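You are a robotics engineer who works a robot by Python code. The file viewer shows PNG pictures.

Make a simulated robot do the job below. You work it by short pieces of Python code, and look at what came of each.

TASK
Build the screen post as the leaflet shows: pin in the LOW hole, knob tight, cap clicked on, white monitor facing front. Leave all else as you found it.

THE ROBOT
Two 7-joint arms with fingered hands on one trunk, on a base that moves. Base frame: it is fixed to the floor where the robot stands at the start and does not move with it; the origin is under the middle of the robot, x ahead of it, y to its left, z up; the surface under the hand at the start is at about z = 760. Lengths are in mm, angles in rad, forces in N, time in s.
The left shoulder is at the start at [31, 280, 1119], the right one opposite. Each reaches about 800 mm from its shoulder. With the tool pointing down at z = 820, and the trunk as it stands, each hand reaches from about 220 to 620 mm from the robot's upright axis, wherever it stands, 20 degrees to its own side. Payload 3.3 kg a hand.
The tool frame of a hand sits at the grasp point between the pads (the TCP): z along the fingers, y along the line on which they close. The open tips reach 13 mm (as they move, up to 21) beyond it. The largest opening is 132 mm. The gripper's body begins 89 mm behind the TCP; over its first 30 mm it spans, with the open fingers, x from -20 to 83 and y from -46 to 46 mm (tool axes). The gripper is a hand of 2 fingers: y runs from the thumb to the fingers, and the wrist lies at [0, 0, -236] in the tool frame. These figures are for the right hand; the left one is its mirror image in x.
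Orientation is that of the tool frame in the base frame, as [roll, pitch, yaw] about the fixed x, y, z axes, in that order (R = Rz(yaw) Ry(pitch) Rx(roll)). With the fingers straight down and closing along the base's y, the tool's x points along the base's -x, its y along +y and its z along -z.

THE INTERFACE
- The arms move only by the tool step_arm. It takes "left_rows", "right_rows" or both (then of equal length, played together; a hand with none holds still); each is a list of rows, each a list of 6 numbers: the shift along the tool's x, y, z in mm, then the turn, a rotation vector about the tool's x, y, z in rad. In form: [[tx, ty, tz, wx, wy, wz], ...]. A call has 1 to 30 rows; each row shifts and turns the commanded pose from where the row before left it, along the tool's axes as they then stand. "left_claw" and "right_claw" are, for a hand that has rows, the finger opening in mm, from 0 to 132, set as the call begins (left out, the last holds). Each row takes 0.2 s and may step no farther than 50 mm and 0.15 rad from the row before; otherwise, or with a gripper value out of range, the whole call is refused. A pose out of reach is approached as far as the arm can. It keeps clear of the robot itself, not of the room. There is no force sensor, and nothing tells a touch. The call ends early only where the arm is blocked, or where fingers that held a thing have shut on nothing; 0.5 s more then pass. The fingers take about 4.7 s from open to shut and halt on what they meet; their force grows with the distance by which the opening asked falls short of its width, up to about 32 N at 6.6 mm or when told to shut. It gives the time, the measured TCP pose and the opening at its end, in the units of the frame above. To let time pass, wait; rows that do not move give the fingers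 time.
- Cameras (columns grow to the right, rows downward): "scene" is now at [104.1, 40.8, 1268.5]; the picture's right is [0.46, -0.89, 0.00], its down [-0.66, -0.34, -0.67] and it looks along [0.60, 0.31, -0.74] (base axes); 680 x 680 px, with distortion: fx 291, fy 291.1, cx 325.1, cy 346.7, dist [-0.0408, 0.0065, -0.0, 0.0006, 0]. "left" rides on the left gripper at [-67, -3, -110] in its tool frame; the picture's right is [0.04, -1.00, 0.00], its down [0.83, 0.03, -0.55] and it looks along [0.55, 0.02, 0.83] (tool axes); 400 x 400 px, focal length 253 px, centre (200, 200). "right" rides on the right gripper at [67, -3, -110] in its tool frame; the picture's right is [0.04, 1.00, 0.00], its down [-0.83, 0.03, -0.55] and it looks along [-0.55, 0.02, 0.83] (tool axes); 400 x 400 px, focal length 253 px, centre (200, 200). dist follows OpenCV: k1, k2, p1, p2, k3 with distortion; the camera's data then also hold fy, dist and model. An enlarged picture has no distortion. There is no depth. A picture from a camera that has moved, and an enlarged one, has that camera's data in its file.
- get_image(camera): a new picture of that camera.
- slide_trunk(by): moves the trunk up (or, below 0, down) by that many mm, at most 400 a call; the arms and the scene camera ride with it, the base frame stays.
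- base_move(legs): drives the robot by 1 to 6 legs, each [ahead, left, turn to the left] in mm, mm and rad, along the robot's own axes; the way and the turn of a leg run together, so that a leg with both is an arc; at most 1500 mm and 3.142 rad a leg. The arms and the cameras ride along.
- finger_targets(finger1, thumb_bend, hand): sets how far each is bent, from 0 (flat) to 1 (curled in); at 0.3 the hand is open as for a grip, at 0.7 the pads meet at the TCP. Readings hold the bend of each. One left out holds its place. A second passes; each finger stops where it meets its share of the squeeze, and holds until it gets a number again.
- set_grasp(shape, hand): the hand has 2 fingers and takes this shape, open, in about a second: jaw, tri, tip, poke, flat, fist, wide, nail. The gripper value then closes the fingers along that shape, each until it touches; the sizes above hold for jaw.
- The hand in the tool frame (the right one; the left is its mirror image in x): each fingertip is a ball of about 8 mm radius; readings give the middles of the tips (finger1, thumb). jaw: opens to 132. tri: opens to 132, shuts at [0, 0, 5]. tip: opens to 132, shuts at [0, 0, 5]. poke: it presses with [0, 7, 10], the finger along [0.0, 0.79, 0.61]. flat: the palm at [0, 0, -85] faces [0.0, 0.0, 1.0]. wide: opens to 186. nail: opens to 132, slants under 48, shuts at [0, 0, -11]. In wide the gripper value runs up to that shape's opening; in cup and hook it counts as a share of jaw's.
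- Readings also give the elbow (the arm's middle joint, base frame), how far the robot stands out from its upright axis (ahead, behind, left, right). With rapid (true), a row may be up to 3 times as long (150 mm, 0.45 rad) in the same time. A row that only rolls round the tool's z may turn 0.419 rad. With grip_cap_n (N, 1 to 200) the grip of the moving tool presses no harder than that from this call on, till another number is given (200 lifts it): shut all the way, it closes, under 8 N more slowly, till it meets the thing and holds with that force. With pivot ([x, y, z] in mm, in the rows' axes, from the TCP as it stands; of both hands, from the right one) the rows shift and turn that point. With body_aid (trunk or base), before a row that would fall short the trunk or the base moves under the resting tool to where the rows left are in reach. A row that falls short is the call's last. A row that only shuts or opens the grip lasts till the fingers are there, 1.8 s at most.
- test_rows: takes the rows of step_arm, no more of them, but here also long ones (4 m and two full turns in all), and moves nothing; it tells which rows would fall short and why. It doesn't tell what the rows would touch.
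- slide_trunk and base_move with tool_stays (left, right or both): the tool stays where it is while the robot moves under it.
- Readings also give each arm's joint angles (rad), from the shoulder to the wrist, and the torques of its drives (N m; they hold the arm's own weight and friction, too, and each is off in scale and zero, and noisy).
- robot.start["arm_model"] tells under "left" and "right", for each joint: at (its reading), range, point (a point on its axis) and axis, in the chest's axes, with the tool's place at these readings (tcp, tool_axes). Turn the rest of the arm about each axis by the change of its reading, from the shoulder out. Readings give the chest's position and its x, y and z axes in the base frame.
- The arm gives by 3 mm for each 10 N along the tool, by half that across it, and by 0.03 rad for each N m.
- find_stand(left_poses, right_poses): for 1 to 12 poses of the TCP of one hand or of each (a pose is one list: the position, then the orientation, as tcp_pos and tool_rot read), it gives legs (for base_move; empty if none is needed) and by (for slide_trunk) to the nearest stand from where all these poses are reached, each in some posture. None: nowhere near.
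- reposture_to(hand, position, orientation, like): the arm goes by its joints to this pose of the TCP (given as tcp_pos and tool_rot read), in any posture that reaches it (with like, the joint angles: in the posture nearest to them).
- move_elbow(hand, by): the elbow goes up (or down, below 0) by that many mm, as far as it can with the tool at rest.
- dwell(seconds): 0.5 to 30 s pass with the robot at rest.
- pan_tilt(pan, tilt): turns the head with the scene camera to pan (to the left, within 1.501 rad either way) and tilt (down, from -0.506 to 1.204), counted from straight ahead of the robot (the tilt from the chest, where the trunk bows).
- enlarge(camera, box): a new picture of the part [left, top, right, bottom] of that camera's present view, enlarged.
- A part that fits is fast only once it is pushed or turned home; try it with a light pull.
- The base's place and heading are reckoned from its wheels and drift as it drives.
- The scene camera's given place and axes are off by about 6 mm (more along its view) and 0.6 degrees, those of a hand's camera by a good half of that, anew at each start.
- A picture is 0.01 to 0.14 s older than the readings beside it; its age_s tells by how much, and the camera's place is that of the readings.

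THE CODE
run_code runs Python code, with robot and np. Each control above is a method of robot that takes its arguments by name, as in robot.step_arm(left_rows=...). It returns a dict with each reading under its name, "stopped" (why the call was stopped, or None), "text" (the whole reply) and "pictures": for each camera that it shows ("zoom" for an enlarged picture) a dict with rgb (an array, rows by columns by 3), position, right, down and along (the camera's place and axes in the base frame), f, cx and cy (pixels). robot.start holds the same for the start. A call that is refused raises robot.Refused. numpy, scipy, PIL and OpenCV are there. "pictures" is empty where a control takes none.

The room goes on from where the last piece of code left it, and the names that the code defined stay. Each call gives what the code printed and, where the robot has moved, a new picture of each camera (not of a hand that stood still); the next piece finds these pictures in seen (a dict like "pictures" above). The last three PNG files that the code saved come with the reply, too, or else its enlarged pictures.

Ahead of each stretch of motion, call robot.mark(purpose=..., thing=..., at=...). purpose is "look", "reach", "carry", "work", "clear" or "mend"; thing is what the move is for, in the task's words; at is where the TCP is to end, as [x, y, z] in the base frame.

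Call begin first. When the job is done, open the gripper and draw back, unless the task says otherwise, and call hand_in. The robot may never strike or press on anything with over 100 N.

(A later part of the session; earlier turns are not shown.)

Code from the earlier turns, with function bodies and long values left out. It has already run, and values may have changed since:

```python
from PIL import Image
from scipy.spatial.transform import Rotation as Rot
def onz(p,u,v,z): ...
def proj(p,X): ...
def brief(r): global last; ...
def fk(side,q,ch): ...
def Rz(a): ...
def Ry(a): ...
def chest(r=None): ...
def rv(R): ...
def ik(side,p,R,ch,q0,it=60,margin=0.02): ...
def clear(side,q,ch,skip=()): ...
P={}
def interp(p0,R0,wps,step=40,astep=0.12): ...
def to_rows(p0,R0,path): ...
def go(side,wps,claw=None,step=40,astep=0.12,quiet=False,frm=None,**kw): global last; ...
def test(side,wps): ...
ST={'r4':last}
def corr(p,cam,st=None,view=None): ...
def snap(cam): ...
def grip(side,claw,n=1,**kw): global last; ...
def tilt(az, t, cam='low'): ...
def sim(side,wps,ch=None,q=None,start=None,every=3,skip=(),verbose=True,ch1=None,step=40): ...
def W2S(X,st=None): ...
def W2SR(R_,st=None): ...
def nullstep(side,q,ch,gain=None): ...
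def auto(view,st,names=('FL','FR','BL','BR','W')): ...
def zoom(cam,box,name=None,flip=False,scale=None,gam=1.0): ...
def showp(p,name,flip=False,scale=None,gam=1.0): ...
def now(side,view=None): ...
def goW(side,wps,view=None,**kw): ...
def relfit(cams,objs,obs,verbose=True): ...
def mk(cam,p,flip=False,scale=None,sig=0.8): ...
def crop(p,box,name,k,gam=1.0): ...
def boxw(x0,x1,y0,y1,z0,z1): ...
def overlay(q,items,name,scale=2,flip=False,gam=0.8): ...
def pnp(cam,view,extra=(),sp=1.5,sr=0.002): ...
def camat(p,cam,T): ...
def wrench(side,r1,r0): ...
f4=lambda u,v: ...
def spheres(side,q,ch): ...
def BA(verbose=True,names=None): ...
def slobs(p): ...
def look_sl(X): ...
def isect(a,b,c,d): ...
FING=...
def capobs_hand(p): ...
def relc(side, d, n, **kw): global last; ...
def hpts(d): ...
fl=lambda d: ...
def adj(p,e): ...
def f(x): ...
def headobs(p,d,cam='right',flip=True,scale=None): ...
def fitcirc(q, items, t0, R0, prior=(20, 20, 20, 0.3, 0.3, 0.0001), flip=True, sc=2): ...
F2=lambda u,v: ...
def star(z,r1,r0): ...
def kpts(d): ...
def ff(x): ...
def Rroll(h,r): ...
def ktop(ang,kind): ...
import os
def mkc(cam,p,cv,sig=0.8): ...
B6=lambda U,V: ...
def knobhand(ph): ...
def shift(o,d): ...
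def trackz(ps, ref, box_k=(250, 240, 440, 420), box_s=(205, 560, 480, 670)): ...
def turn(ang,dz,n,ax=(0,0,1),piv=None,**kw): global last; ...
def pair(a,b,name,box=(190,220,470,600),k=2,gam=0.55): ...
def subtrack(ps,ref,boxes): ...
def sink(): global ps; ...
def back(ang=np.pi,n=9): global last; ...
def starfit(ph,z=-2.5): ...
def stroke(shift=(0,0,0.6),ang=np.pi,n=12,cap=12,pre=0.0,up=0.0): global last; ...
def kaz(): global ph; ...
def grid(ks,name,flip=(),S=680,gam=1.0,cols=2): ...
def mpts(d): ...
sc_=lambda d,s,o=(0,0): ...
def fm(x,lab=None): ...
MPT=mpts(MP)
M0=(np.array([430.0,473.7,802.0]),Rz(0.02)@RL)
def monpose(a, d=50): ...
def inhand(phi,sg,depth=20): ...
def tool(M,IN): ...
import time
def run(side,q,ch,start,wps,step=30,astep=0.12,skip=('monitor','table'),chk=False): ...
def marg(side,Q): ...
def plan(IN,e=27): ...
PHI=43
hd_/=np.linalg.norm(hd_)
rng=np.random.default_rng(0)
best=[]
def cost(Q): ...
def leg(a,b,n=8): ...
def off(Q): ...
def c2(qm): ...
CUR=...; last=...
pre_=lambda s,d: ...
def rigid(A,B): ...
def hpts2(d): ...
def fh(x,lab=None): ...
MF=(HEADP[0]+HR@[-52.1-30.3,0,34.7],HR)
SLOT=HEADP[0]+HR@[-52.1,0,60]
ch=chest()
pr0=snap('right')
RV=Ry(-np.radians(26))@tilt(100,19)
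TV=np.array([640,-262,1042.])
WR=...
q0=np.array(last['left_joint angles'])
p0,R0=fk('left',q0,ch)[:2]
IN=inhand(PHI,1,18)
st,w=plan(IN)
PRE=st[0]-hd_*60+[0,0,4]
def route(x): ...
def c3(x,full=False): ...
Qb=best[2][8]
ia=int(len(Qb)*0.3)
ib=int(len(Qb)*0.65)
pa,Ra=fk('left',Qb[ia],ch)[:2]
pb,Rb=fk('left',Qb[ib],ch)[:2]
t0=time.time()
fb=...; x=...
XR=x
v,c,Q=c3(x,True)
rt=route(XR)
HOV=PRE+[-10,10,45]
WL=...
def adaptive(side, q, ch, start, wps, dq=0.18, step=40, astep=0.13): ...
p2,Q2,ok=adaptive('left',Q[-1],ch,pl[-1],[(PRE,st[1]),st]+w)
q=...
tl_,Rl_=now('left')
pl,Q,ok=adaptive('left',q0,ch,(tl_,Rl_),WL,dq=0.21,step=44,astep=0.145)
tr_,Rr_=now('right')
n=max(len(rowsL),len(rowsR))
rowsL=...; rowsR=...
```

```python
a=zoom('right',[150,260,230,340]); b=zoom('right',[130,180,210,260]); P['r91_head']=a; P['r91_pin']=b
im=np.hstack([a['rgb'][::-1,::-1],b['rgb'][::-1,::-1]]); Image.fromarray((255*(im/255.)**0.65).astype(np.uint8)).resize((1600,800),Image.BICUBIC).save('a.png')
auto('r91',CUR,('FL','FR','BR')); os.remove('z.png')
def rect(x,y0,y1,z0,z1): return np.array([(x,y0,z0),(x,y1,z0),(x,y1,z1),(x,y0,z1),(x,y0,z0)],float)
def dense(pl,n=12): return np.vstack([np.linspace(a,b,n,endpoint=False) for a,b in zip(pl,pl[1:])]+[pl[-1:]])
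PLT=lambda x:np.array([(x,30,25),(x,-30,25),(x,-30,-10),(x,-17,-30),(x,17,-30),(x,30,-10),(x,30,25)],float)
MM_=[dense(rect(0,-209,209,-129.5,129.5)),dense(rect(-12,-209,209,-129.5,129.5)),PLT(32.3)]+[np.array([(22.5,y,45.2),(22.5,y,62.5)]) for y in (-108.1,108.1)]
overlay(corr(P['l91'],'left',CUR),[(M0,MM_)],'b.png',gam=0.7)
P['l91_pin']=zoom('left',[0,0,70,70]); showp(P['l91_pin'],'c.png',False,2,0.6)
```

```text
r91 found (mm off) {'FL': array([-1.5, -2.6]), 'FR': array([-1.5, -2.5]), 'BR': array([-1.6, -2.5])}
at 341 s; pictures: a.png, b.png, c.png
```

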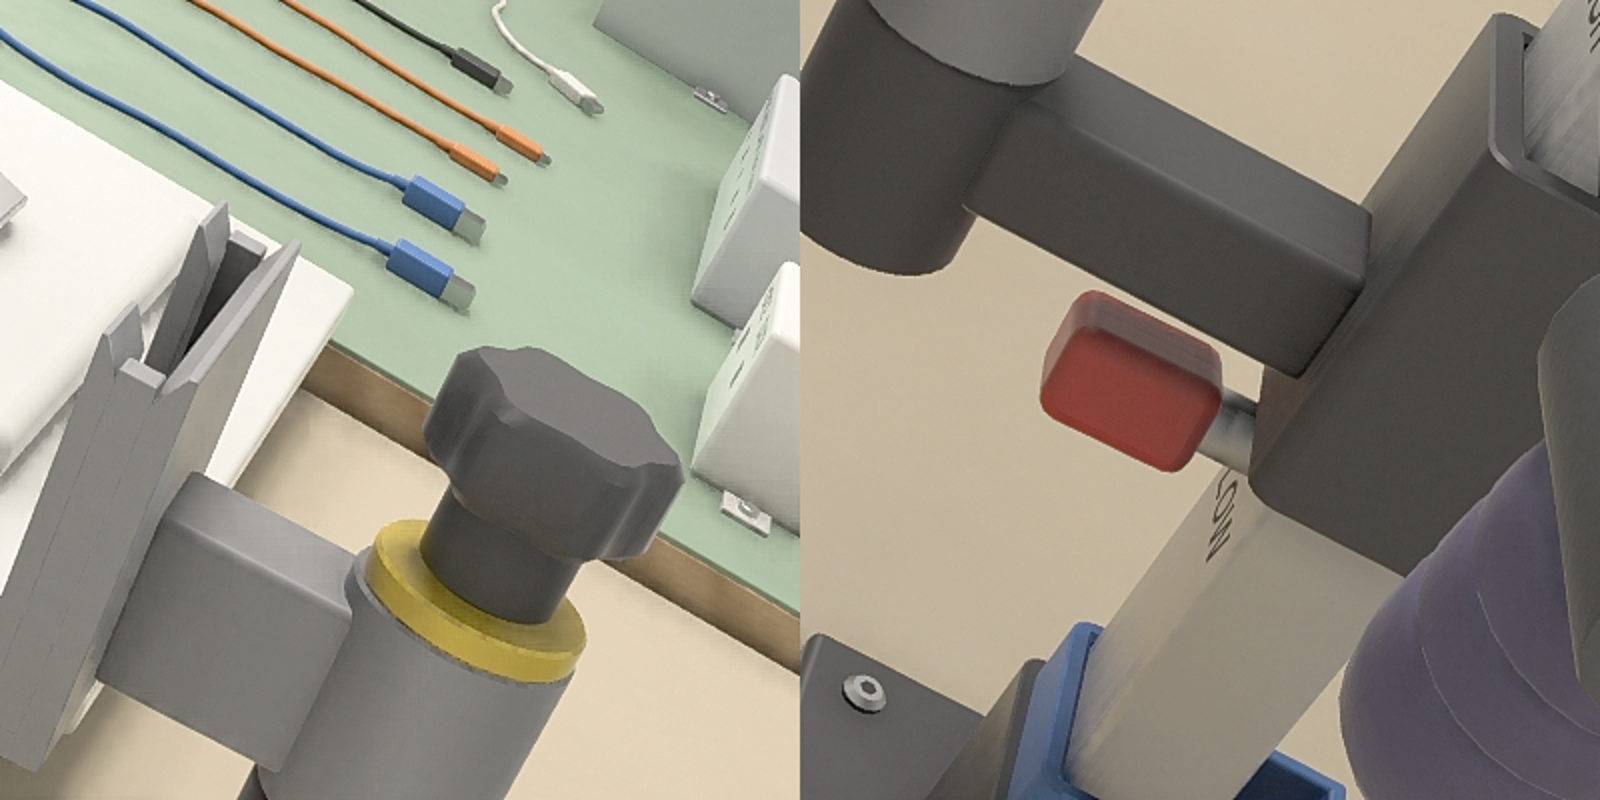

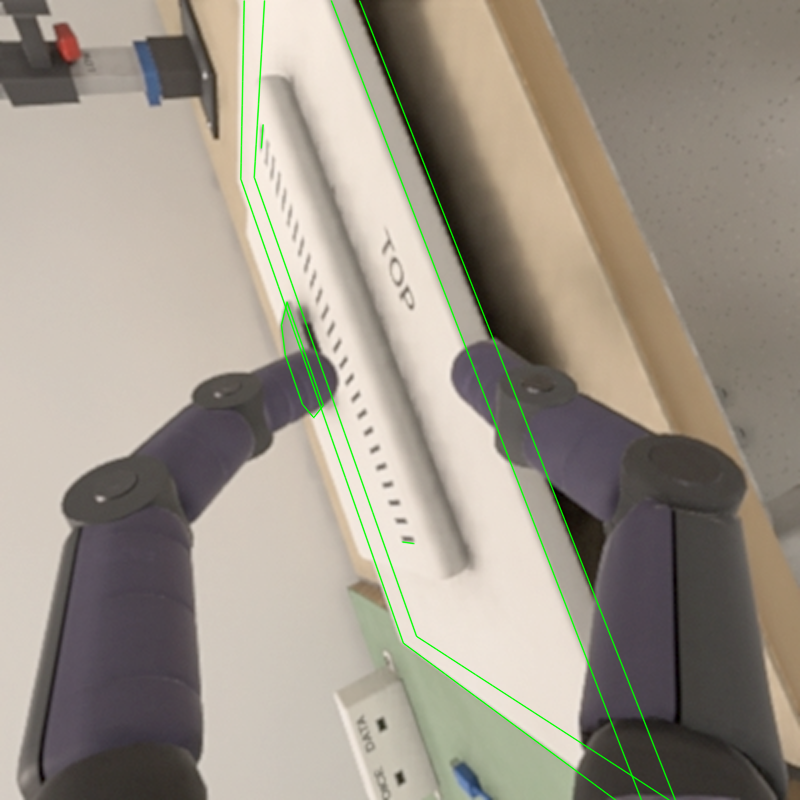

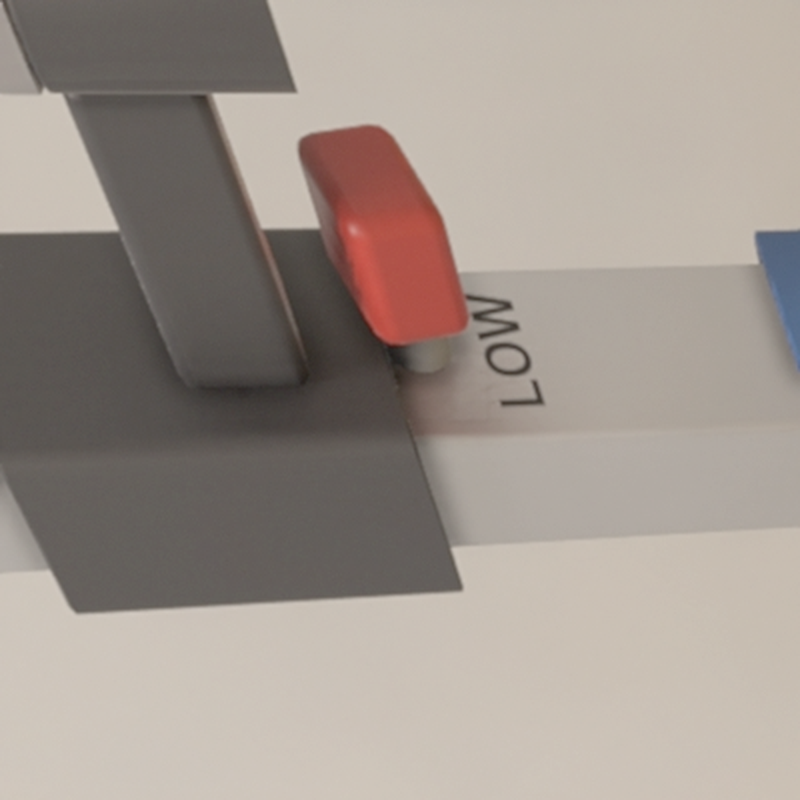

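```python
GM=st[0]+2*hd_+[0,0,1.5]; PRE=GM-hd_*58
r=goW('left',[(PRE+[-3,3,10],st[1],12),(PRE,st[1],4)]); ST['l92']=r
P['l92']=snap('left'); q=corr(P['l92'],'left',CUR); overlay(q,[(M0,MM_[:2]+MM_[3:])],'a.png',gam=0.45)
P['l92z']=zoom('left',[130,110,290,270]); overlay(corr(P['l92z'],'left',CUR),[(M0,[np.array([(x,y,129.5) for y in np.linspace(-120,80,20)]) for x in (0,-12)])],'b.png',gam=0.4)
P['s92']=zoom('scene',[180,420,280,520],'c.png')
```

```text
left t 343.2 [274.9 513.7 800.2] err [0.7 2.5 0.9] [ 0.002 -0.004  0.   ] w 28.9 elb [86.1, 615.8, 1145.9] 
   q [-0.485, 0.414, 0.176, 0.663, -1.068, 0.766, -0.691] tq [-3.67, 4.42, 0.85, 0.67, -0.87, 0.41, 0.09] chest z 1390.9 (-10, 'monitor', 'fing')
at 343 s; pictures: scene, left, a.png, b.png, c.png
```

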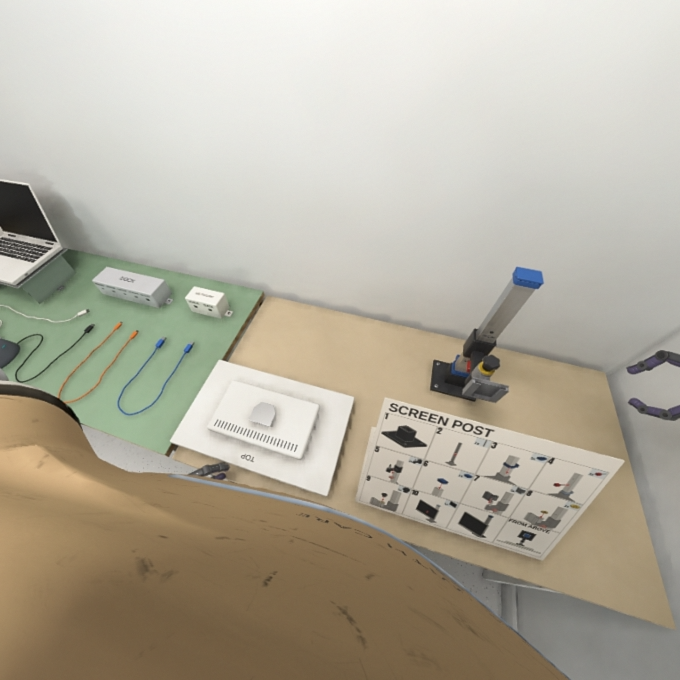

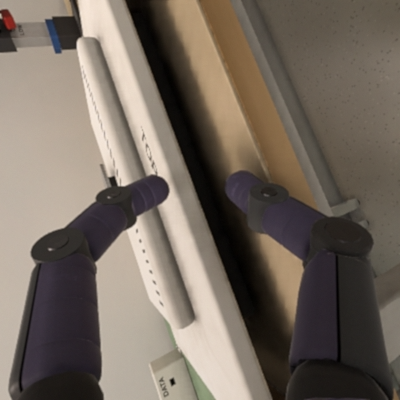

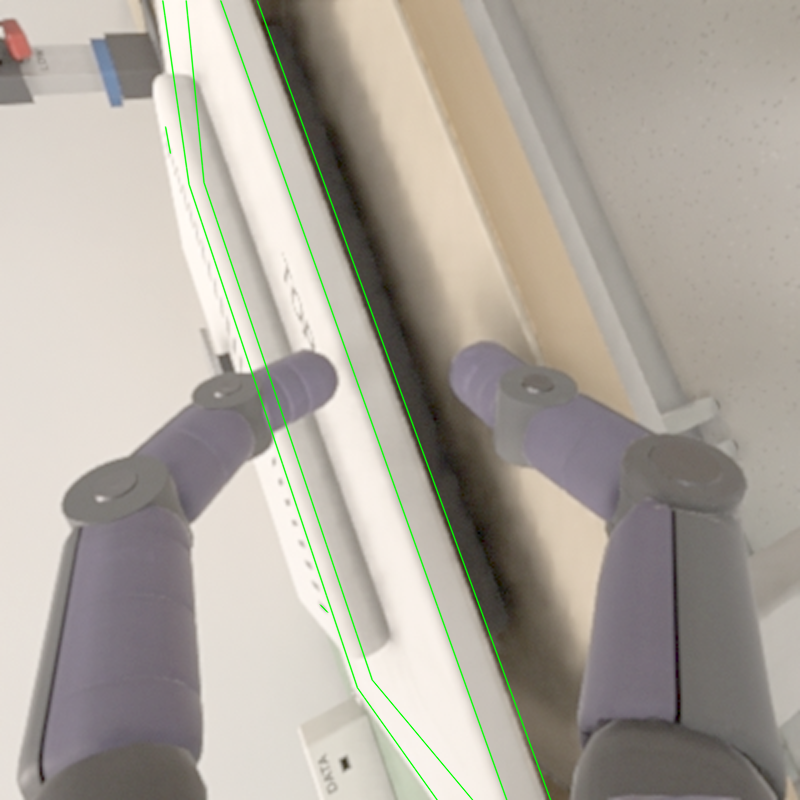

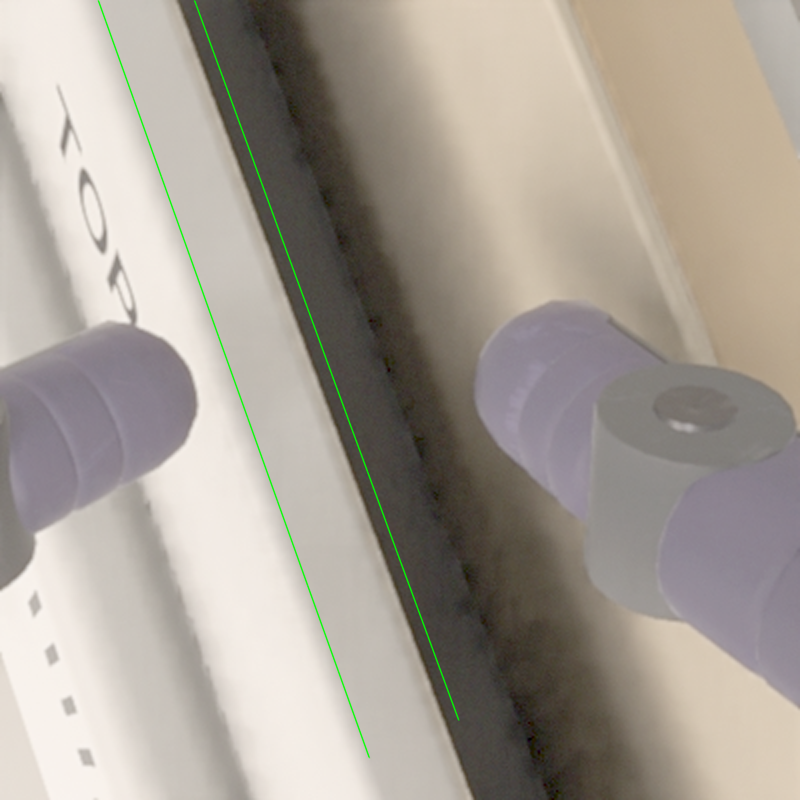

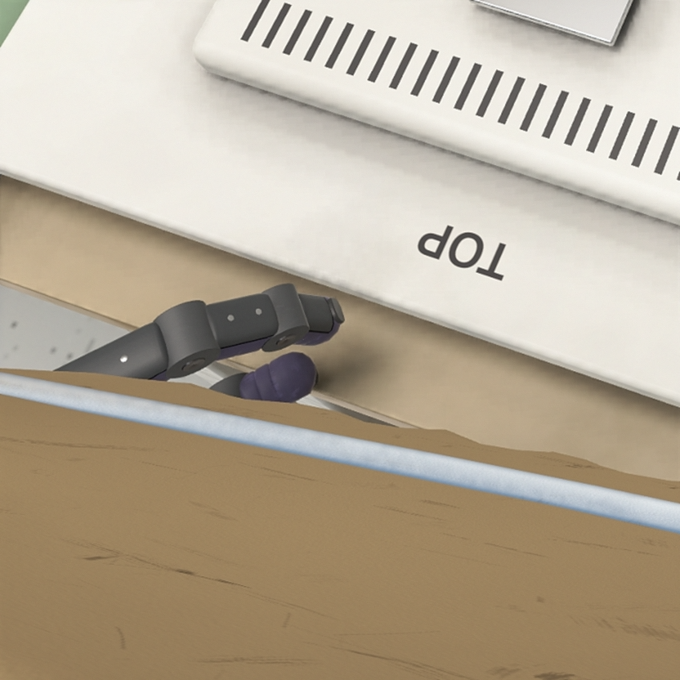

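```python
q=corr(P['l92'],'left',CUR); qz=corr(P['l92z'],'left',CUR)
pt,ln=mk('left',P['l92z']); obs=ln('m',[-11,-100,129.5],[-11,100,129.5],(180,0),(325,400),(473,800))+ln('m',[-0.8,-100,129.3],[-0.8,100,129.3],(90,20),(222,400),(350,750),s=2)
pt,ln=mk('left',P['l92']); obs+=pt('m',[22.5,108.1,54],(321,606))
O,T=relfit({'left':(1.5,.003)},{'m':(*M0,None)},obs); print(T['left'][0]-PRE)
q=camat(P['l92'],'left',T); qz=camat(P['l92z'],'left',T)
for uv in [(285,25),(505,625)]: print(M0[1].T@(onz(q,uv[0]/2,uv[1]/2,760)-M0[0]))
for uv in [(258,20),(375,330),(480,620),(545,790)]: print(M0[1].T@(onz(qz,uv[0]/2,uv[1]/2,760)-M0[0]))
qt=camat(P['l92z'],'left',{'left':(np.zeros(3),np.eye(3))})
for uv in [(116,402),(558,385),(198,400),(475,390)]: print(onz(qt,uv[0]/2,uv[1]/2,4.8))
print(last['left_fingertips'])
```

```text
big res [(3, ('left', 'm', 'l', [2.9])), (4, ('left', 'm', 'l', [3.9])), (5, ('left', 'm', 'l', [3.3]))] rms 2.15
 cam left [ 0.51   1.12  -1.241  0.001 -0.     0.001]
[ 1.244  3.775 -0.353]
[ -42.    -140.167   77.656]
[-42.    140.738  74.311]
[-42.    -34.984  80.266]
[-42.     23.092  80.781]
[-42.     74.136  79.551]
[-42.    103.06   80.149]
[ 1.917 23.406  4.8  ]
[  1.776 -22.978   4.8  ]
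[ 2.032 14.757  4.8  ]
[  2.023 -14.331   4.8  ]
[[0.1, 23.3, 4.6], [0.4, -22.4, 4.7]]
at 343 s; pictures: none, as the robot has not moved
```

```python
GM2=GM-st[1]@[1.9,0.2,0]
r=go('left',[(GM2-hd_*12,st[1],8),(GM2,st[1],4)],frm=T['left']); ST['l93']=r; print(wrench('left',r,ST['l92']),now('left')[0]-GM2)
P['l93']=snap('left'); overlay(corr(P['l93'],'left',CUR),[(M0,MM_[:2]+MM_[3:])],'a.png',gam=0.45)
P['s93']=zoom('scene',[200,405,300,505]); overlay(corr(P['s93'],'scene',CUR),[(M0,MM_[2:]+[np.array([(0,0,80),(0,0,135.)]),np.array([(13,0,100),(13,0,125.)]),np.array([(0,-80,129.5),(0,80,129.5)])])],'b.png',scale=1.5,gam=0.8)
```

```text
left t 345.5 [312.6 472.3 800.3] [2.042, 0.004, 0.843] err [-3.4  1.1  1.2] [-0.003  0.003  0.003] w 28.9 elb [70.3, 581.1, 1134.8] 
   q [-0.496, 0.265, 0.346, 0.908, -1.044, 0.478, -0.611] tq [-3.84, 2.83, 0.85, 1.62, -0.94, 0.49, 0.04] chest [120.2, 206.2, 1390.9] (-32, 'monitor', 'fing')
[ 1.3 -1.3 -0.4] [-1.048 -2.262  1.369]
at 346 s; pictures: scene, left, a.png, b.png
```

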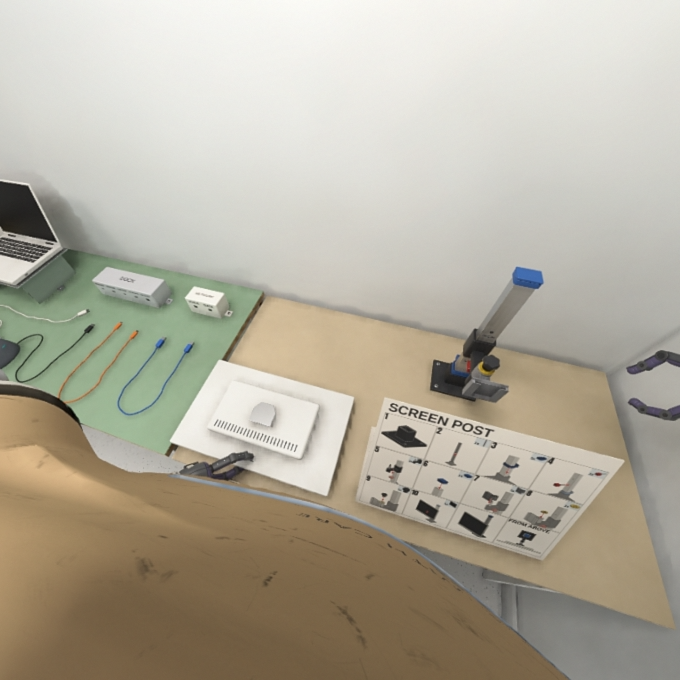

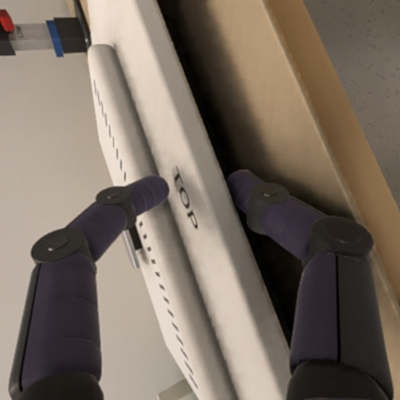

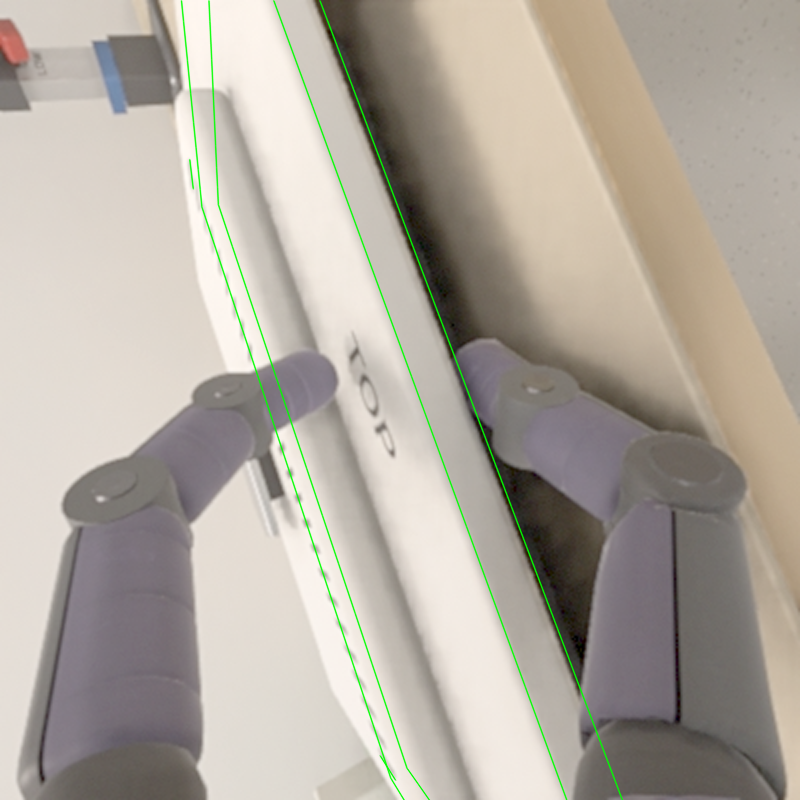

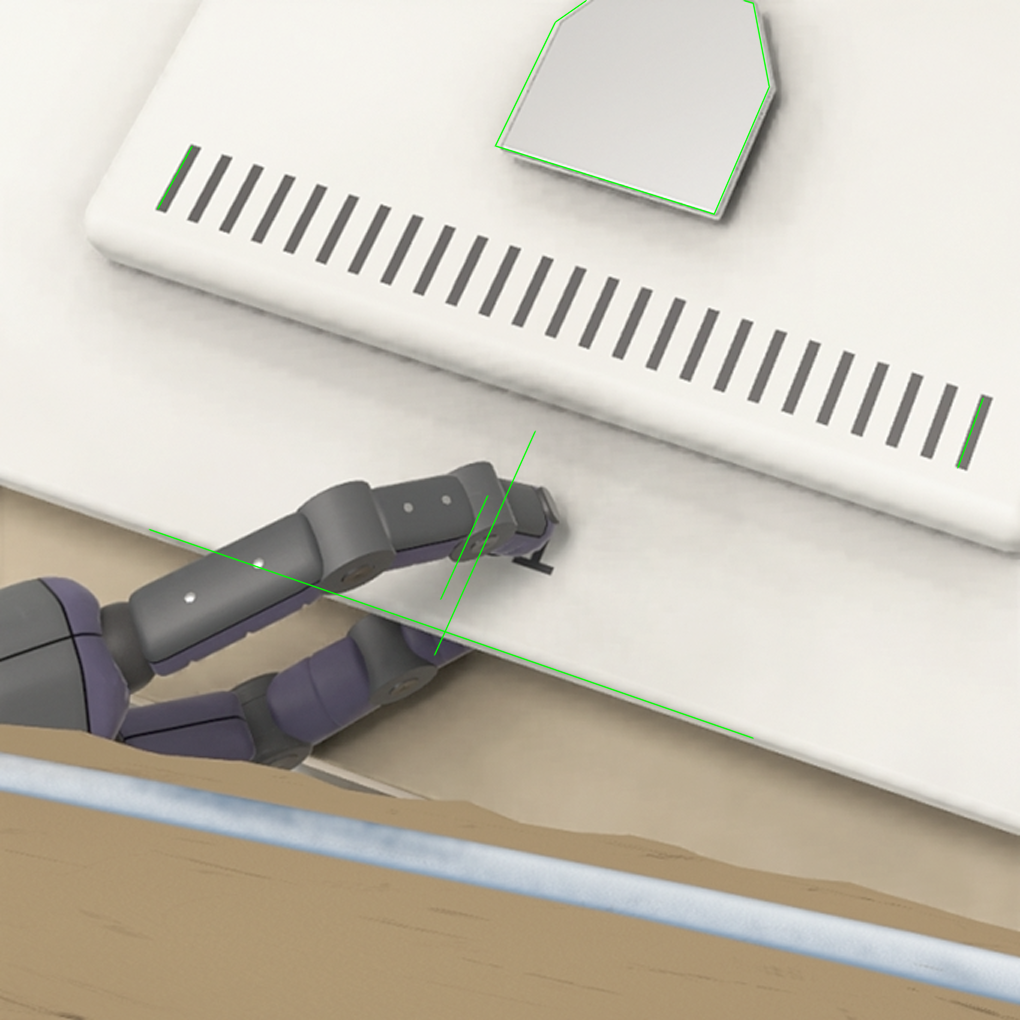

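```python
qs=corr(P['s93'],'scene',CUR); t,R=now('left'); toM=lambda X:M0[1].T@(X-M0[0])
for b in ([1.9,23.4,4.8],[1.9,-23,4.8],[1.9,0.2,4.8]): X=t+R@b; print(X.round(1),toM(X).round(1),(proj(qs,X)*1.5).round())
print(toM(onz(qs,(522-3)/1.5,(521-1)/1.5,818)))
crop(P['s93'],[250,290,400,470],'a.png',6,0.6)
```

```text
[327.4 460.4 819.2] [ 17.2 -11.2 102.9] [521. 517.]
[311.6 474.4 777.8] [-24.2   3.  118.4] [477. 606.]
[319.5 467.4 798.5] [ -3.5  -4.1 110.6] [499. 562.]
[ 16.    -10.716 103.486]
at 346 s; pictures: a.png
```

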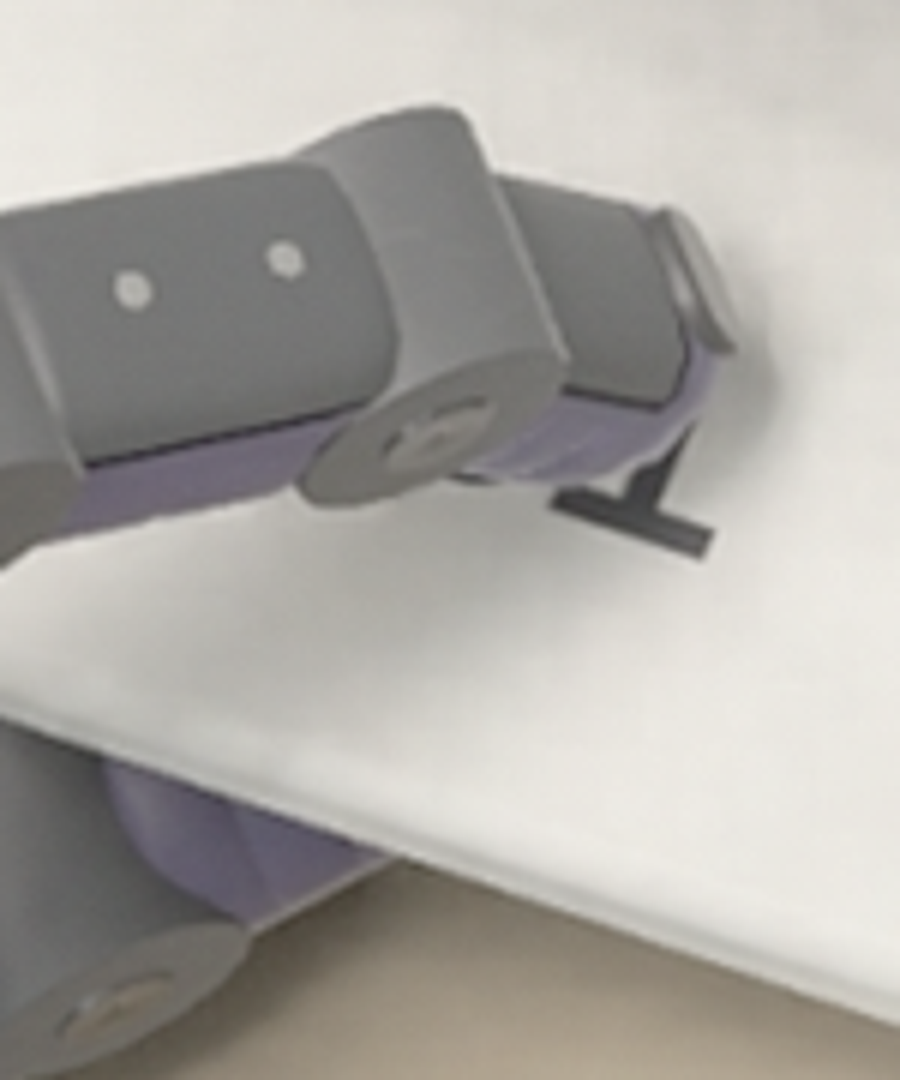

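```python
v=R.T@np.array([1.5,2.4,-0.5])
r=robot.step_arm(left_rows=[[*map(float,v),0,0,0],[0]*6]); last=r
r=grip('left',0,n=2,grip_cap_n=18); ST['l94']=r; print(wrench('left',r,ST['l93']))
t,R=now('left'); print(toM(t+R@[1.9,0.2,4.8]))
P['l94']=snap('left'); overlay(corr(P['l94'],'left',CUR),[(M0,MM_[:2]+MM_[3:])],'a.png',gam=0.45)
P['s94']=zoom('scene',[200,405,300,505]); overlay(corr(P['s94'],'scene',CUR),[(M0,MM_[2:]+[np.array([(0,0,80),(0,0,135.)]),np.array([(8,0,100),(8,0,125.)]),np.array([(0,-80,129.5),(0,80,129.5)])])],'b.png',scale=1.5,gam=0.8)
```

```text
stop None w 14.9 [[0.9, 13.5, 4.9], [0.4, -15.3, 4.1]] [0.67, 0.65]
[ 0.3 -0.3  1.9]
[ -4.076  -0.444 108.58 ]
at 347 s; pictures: scene, left, a.png, b.png
```

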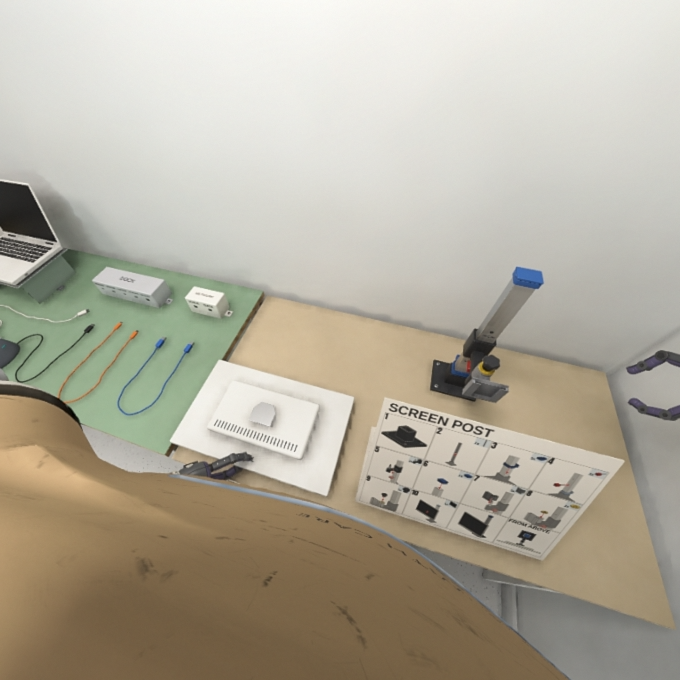

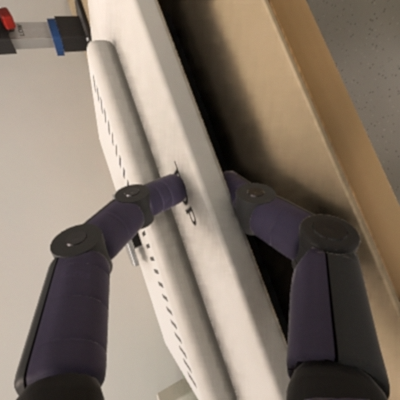

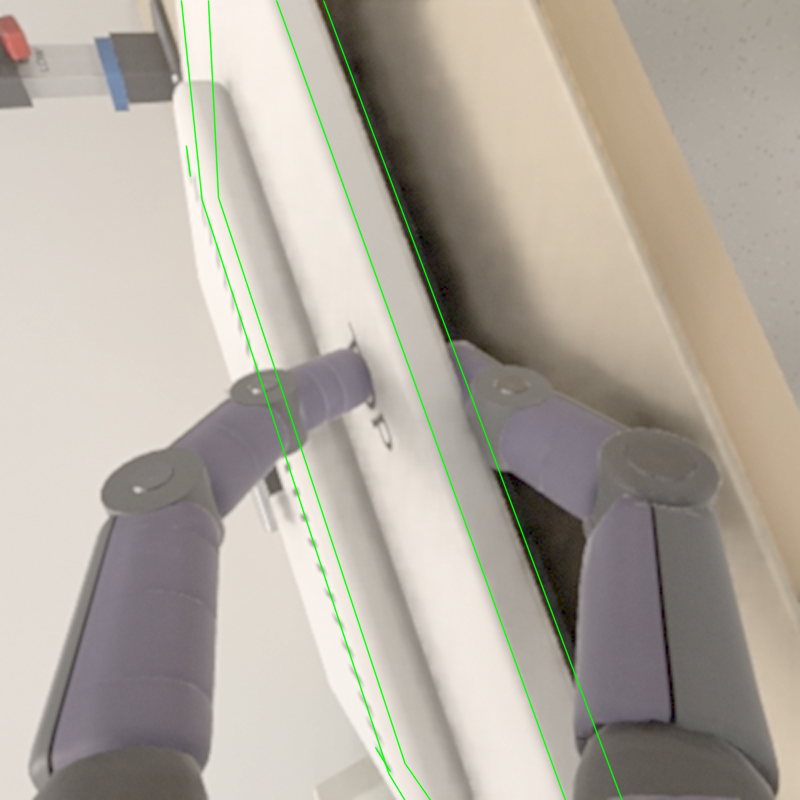

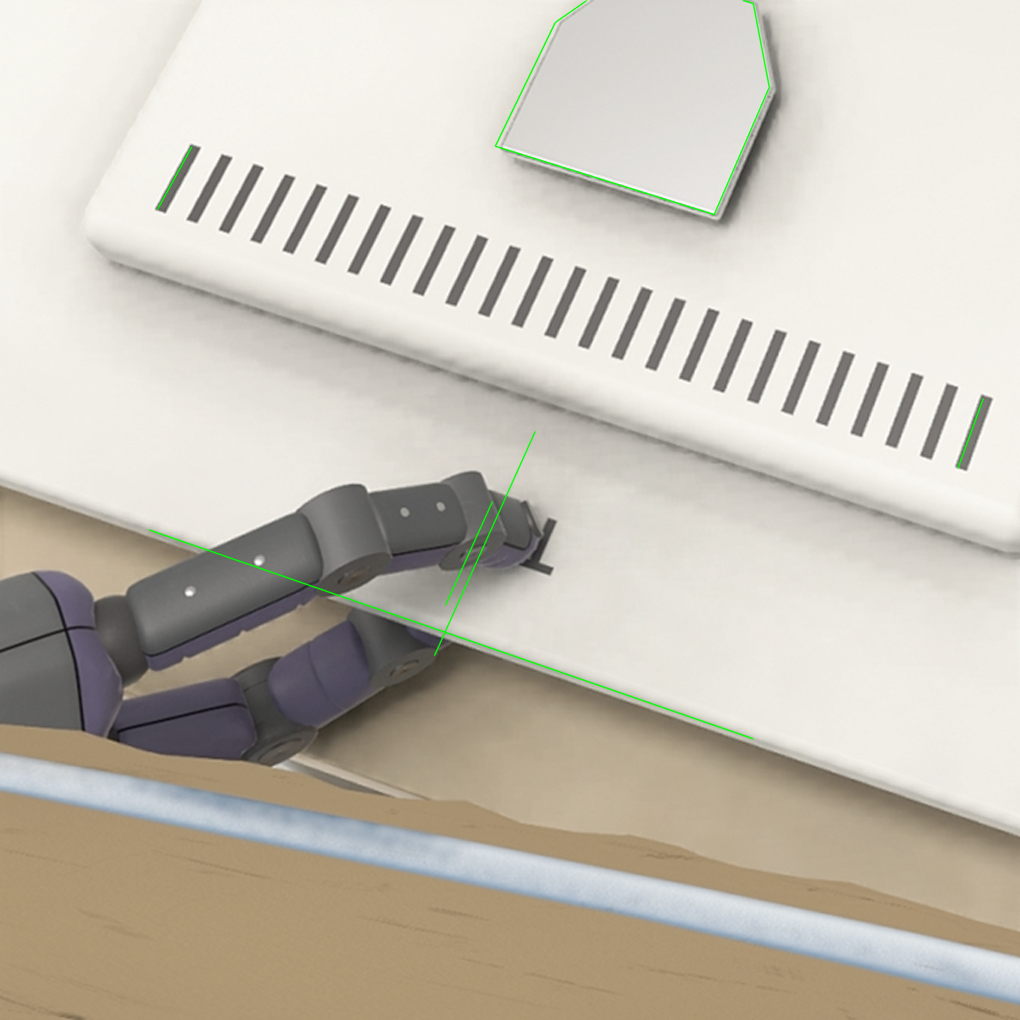

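```python
robot.mark(purpose='carry',thing='monitor',at=W2S(tool(MF,IN)[0]).round().tolist())
PIN=np.array([1.9,-0.5,4.5]); t,R=now('left'); pm0=toM(t+R@PIN); dR=rv((M0[1]@IN[1]).T@R); print(pm0,dR)
def tp(M,pm,Rin): Rt=M[1]@Rin; return M[0]+M[1]@pm-Rt@PIN,Rt
path=[tp(monpose(a),pm0+np.array([0,1.2,1.2])*a/24,IN[1]@Rot.from_rotvec(dR*(1-a/24)).as_matrix()) for a in (1,2.5,4.5,7,9.5,12,14.5,17,19.5,22,24)]
r=robot.step_arm(left_rows=to_rows(t,R,path)); last=r; ST['l95']=r; CUR_T=path[-1]
print(r['stopped'],r['left_gripper_width'],r['left_fingertips'],r['left_joint angles'],r['left_joint torques']); t,R=now('left'); print(t-path[-1][0],rv(R@path[-1][1].T))
P['l95']=snap('left'); overlay(corr(P['l95'],'left',CUR),[(monpose(24),MM_[:2]+MM_[3:])],'a.png',gam=0.6)
P['s95']=zoom('scene',[150,305,365,520]); overlay(corr(P['s95'],'scene',CUR),[(monpose(24),MM_[:1]+MM_[2:])],'b.png',scale=1.5,gam=0.8)
```

```text
[ -4.567  -0.049 109.008] [ 0.466  0.    -0.004]
None 12.5 [[-0.1, 9.0, 3.6], [-1.0, -15.2, 4.1]] [-0.578, 0.286, 0.457, 1.154, -1.197, 0.506, -0.213] [-1.23, 3.37, 1.67, 3.44, -1.73, 1.89, 0.03]
[-0.595 -0.752 -1.251] [ 0.003  0.012 -0.005]
at 350 s; pictures: scene, left, a.png, b.png
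```

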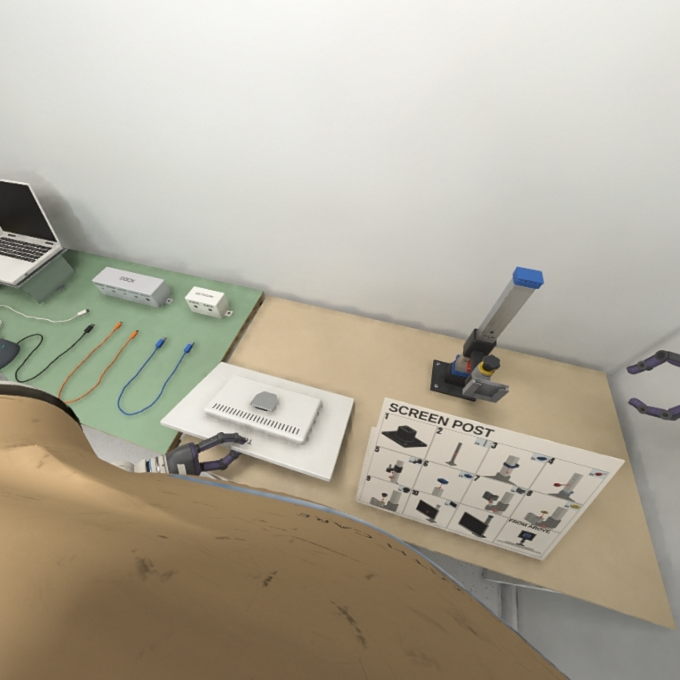

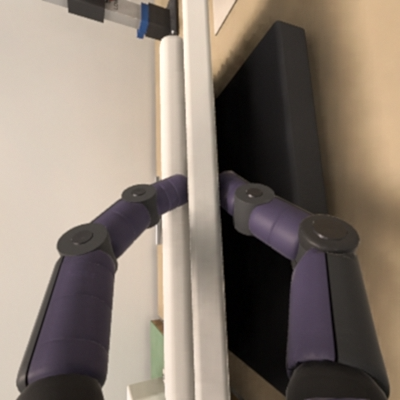

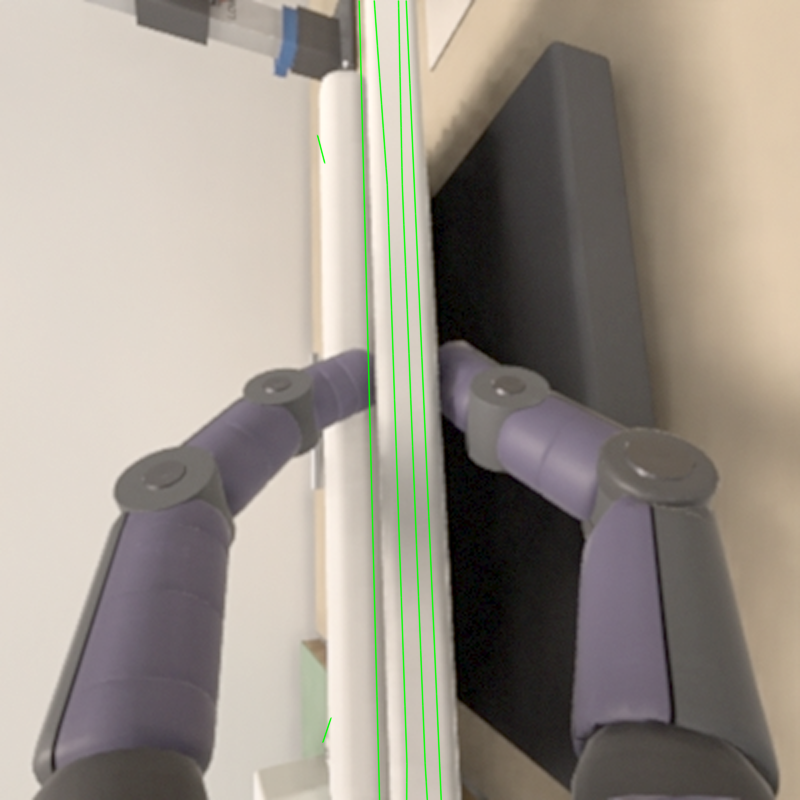

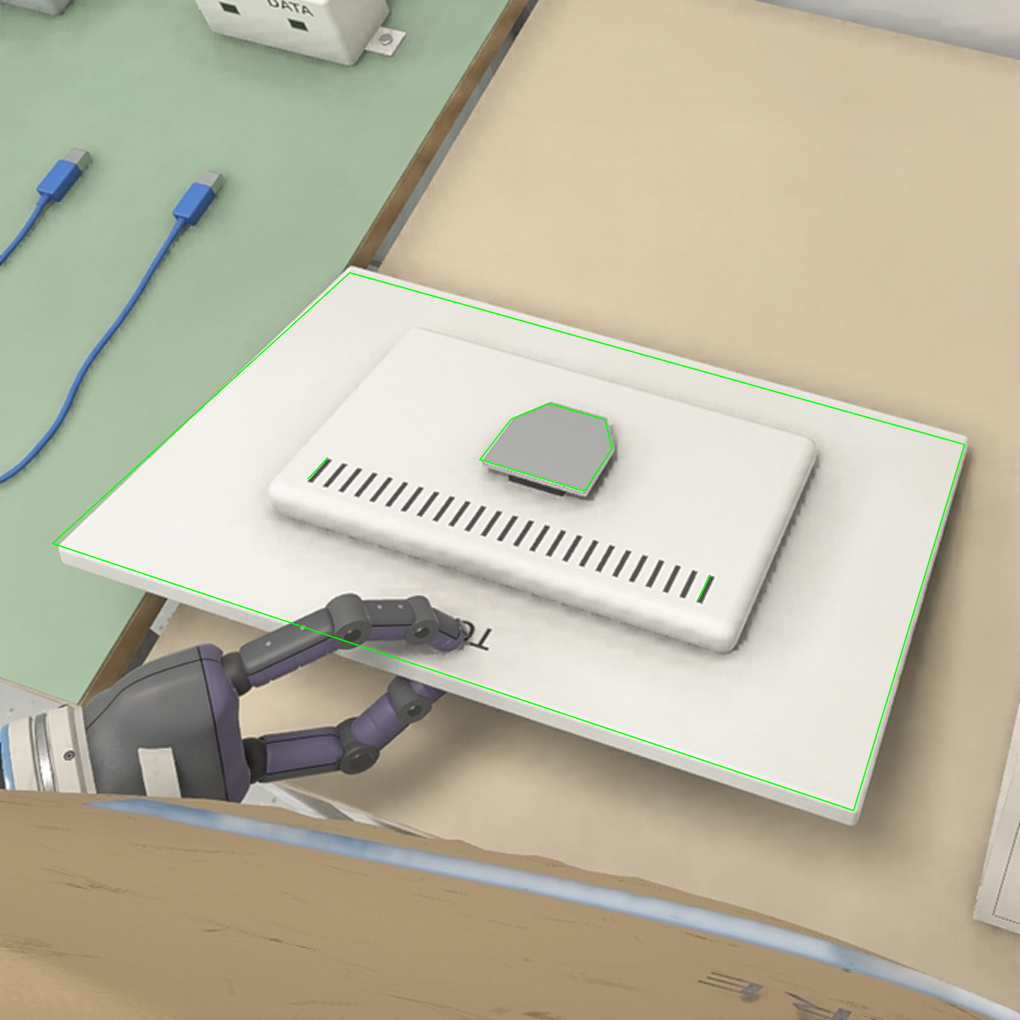

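```python
P['s95z']=zoom('scene',[220,415,272,467],'a.png')
pt,ln=mk('scene',P['s95'],scale=1.5); obs=[]
for k,uv in {'T+':(58,546),'T-':(854,812),'B-':(968,437),'B+':(350,266),'v0+':(329,459),'v1+':(311,481),'v0-':(711,577),'v1-':(700,602),'pt+':(482,463),'pt-':(586,493)}.items(): obs+=pt('m',MPT[k],uv)
O,T=relfit({'scene':(.7,.0015)},{'m':(*monpose(24),[3,3,3,.03,.03,.03])},obs); M=O['m']; print(M[0]-monpose(24)[0],rv(M[1]@monpose(24)[1].T))
t,R=now('left'); qs=corr(P['s95z'],'scene',CUR)
for b in ([1.9,9.5,4],[1.9,-15.5,4]): X=t+R@b; print(M[1].T@(X-M[0]),proj(qs,X))
overlay(qs,[(M,[np.array([(0,0,80),(0,0,135.)]),np.array([(7,0,100),(7,0,125.)]),np.array([(0,-40,129.5),(0,40,129.5)])])],'a.png',scale=1,gam=0.7)
print(wrench('left',ST['l95'],ST['l93']))
```

```text
big res [] rms 0.79
 cam scene [-0.049  0.035 -0.006  0.     0.     0.   ]
 obj m [442.67 473.28 833.41] rot [ 0.014 -1.187  0.017] sd [1.26  1.271 1.323 0.004 0.004 0.002]
[ 0.918 -0.656  0.112] [ 0.003 -0.035  0.001]
[  7.456   1.541 111.102] [298.575 332.823]
[-17.517   1.617 112.275] [301.537 429.097]
[ 1.5 -0.6  6.5]
at 350 s; pictures: a.png
```

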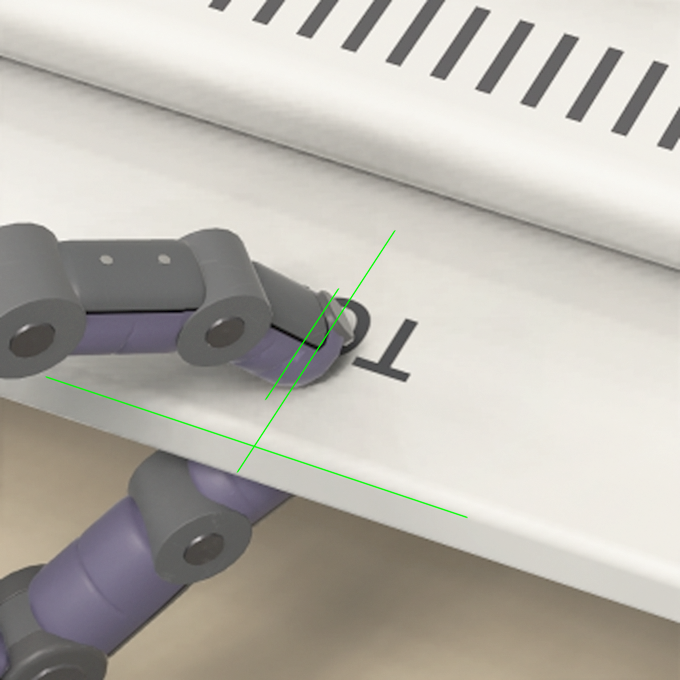

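```python
pm1=pm0+np.array([0,1.2,1.2])
def tiltpath(angs): return [tp(monpose(a),pm1+[0,0,1.5*(a-24)/66],IN[1]) for a in angs]
def simpath(path,side='left',skip=('monitor','swept','table')):
    q=np.array(last[side+'_joint angles']); c_=chest(); Q=[q]; wc=(1e9,)
    for p,R in path:
        q,ok=ik(side,p,R,c_,nullstep(side,q,c_),margin=0.003); Q.append(q); wc=min(wc,clear(side,q,c_,skip))
        if not ok: print('FAIL',p); break
    Q=np.array(Q); print('steps',np.abs(np.diff(Q,axis=0)).max(1).round(2),'marg',marg(side,Q).round(2),wc); return Q
A1=[25.5,28,31,34,37,40,43,46,49,52,55,57.5,60]; A2=list(np.arange(62,90.1,2))
Q=simpath(tiltpath(A1+A2))
path=tiltpath(A1)
r=robot.step_arm(left_rows=to_rows(*CUR_T,path),left_claw=0,grip_cap_n=200); last=r; ST['l96']=r; CUR_T=path[-1]
print(r['stopped'],r['left_gripper_width'],r['left_fingertips'],r['left_joint angles'],r['left_joint torques']); t,R=now('left'); print(t-path[-1][0],rv(R@path[-1][1].T))
P['l96']=snap('left'); showp(P['l96'],'a.png',False,2,0.7)
P['s96']=zoom('scene',[150,285,365,500]); overlay(corr(P['s96'],'scene',CUR),[(monpose(60),MM_[:2])],'b.png',scale=1.5,gam=0.8)
```

```text
steps [0.06 0.1  0.11 0.11 0.11 0.13 0.13 0.13 0.13 0.13 0.12 0.1  0.1  0.07
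 0.07 0.06 0.06 0.07 0.07 0.08 0.09 0.09 0.1  0.1  0.11 0.11 0.11 0.13] marg [0.53 0.62 1.81 0.61 0.05 1.5  1.29] (141, 'green', 'hand')
None 12.1 [[-0.3, 9.9, 4.5], [-0.2, -13.5, 3.1]] [-0.452, 0.634, 0.422, 1.92, -1.23, -0.045, 1.264] [3.72, 5.03, 3.72, 3.35, 1.86, 1.13, 0.0]
[ 0.981 -0.521 -2.25 ] [-0.001  0.004 -0.005]
at 353 s; pictures: scene, left, a.png, b.png
```

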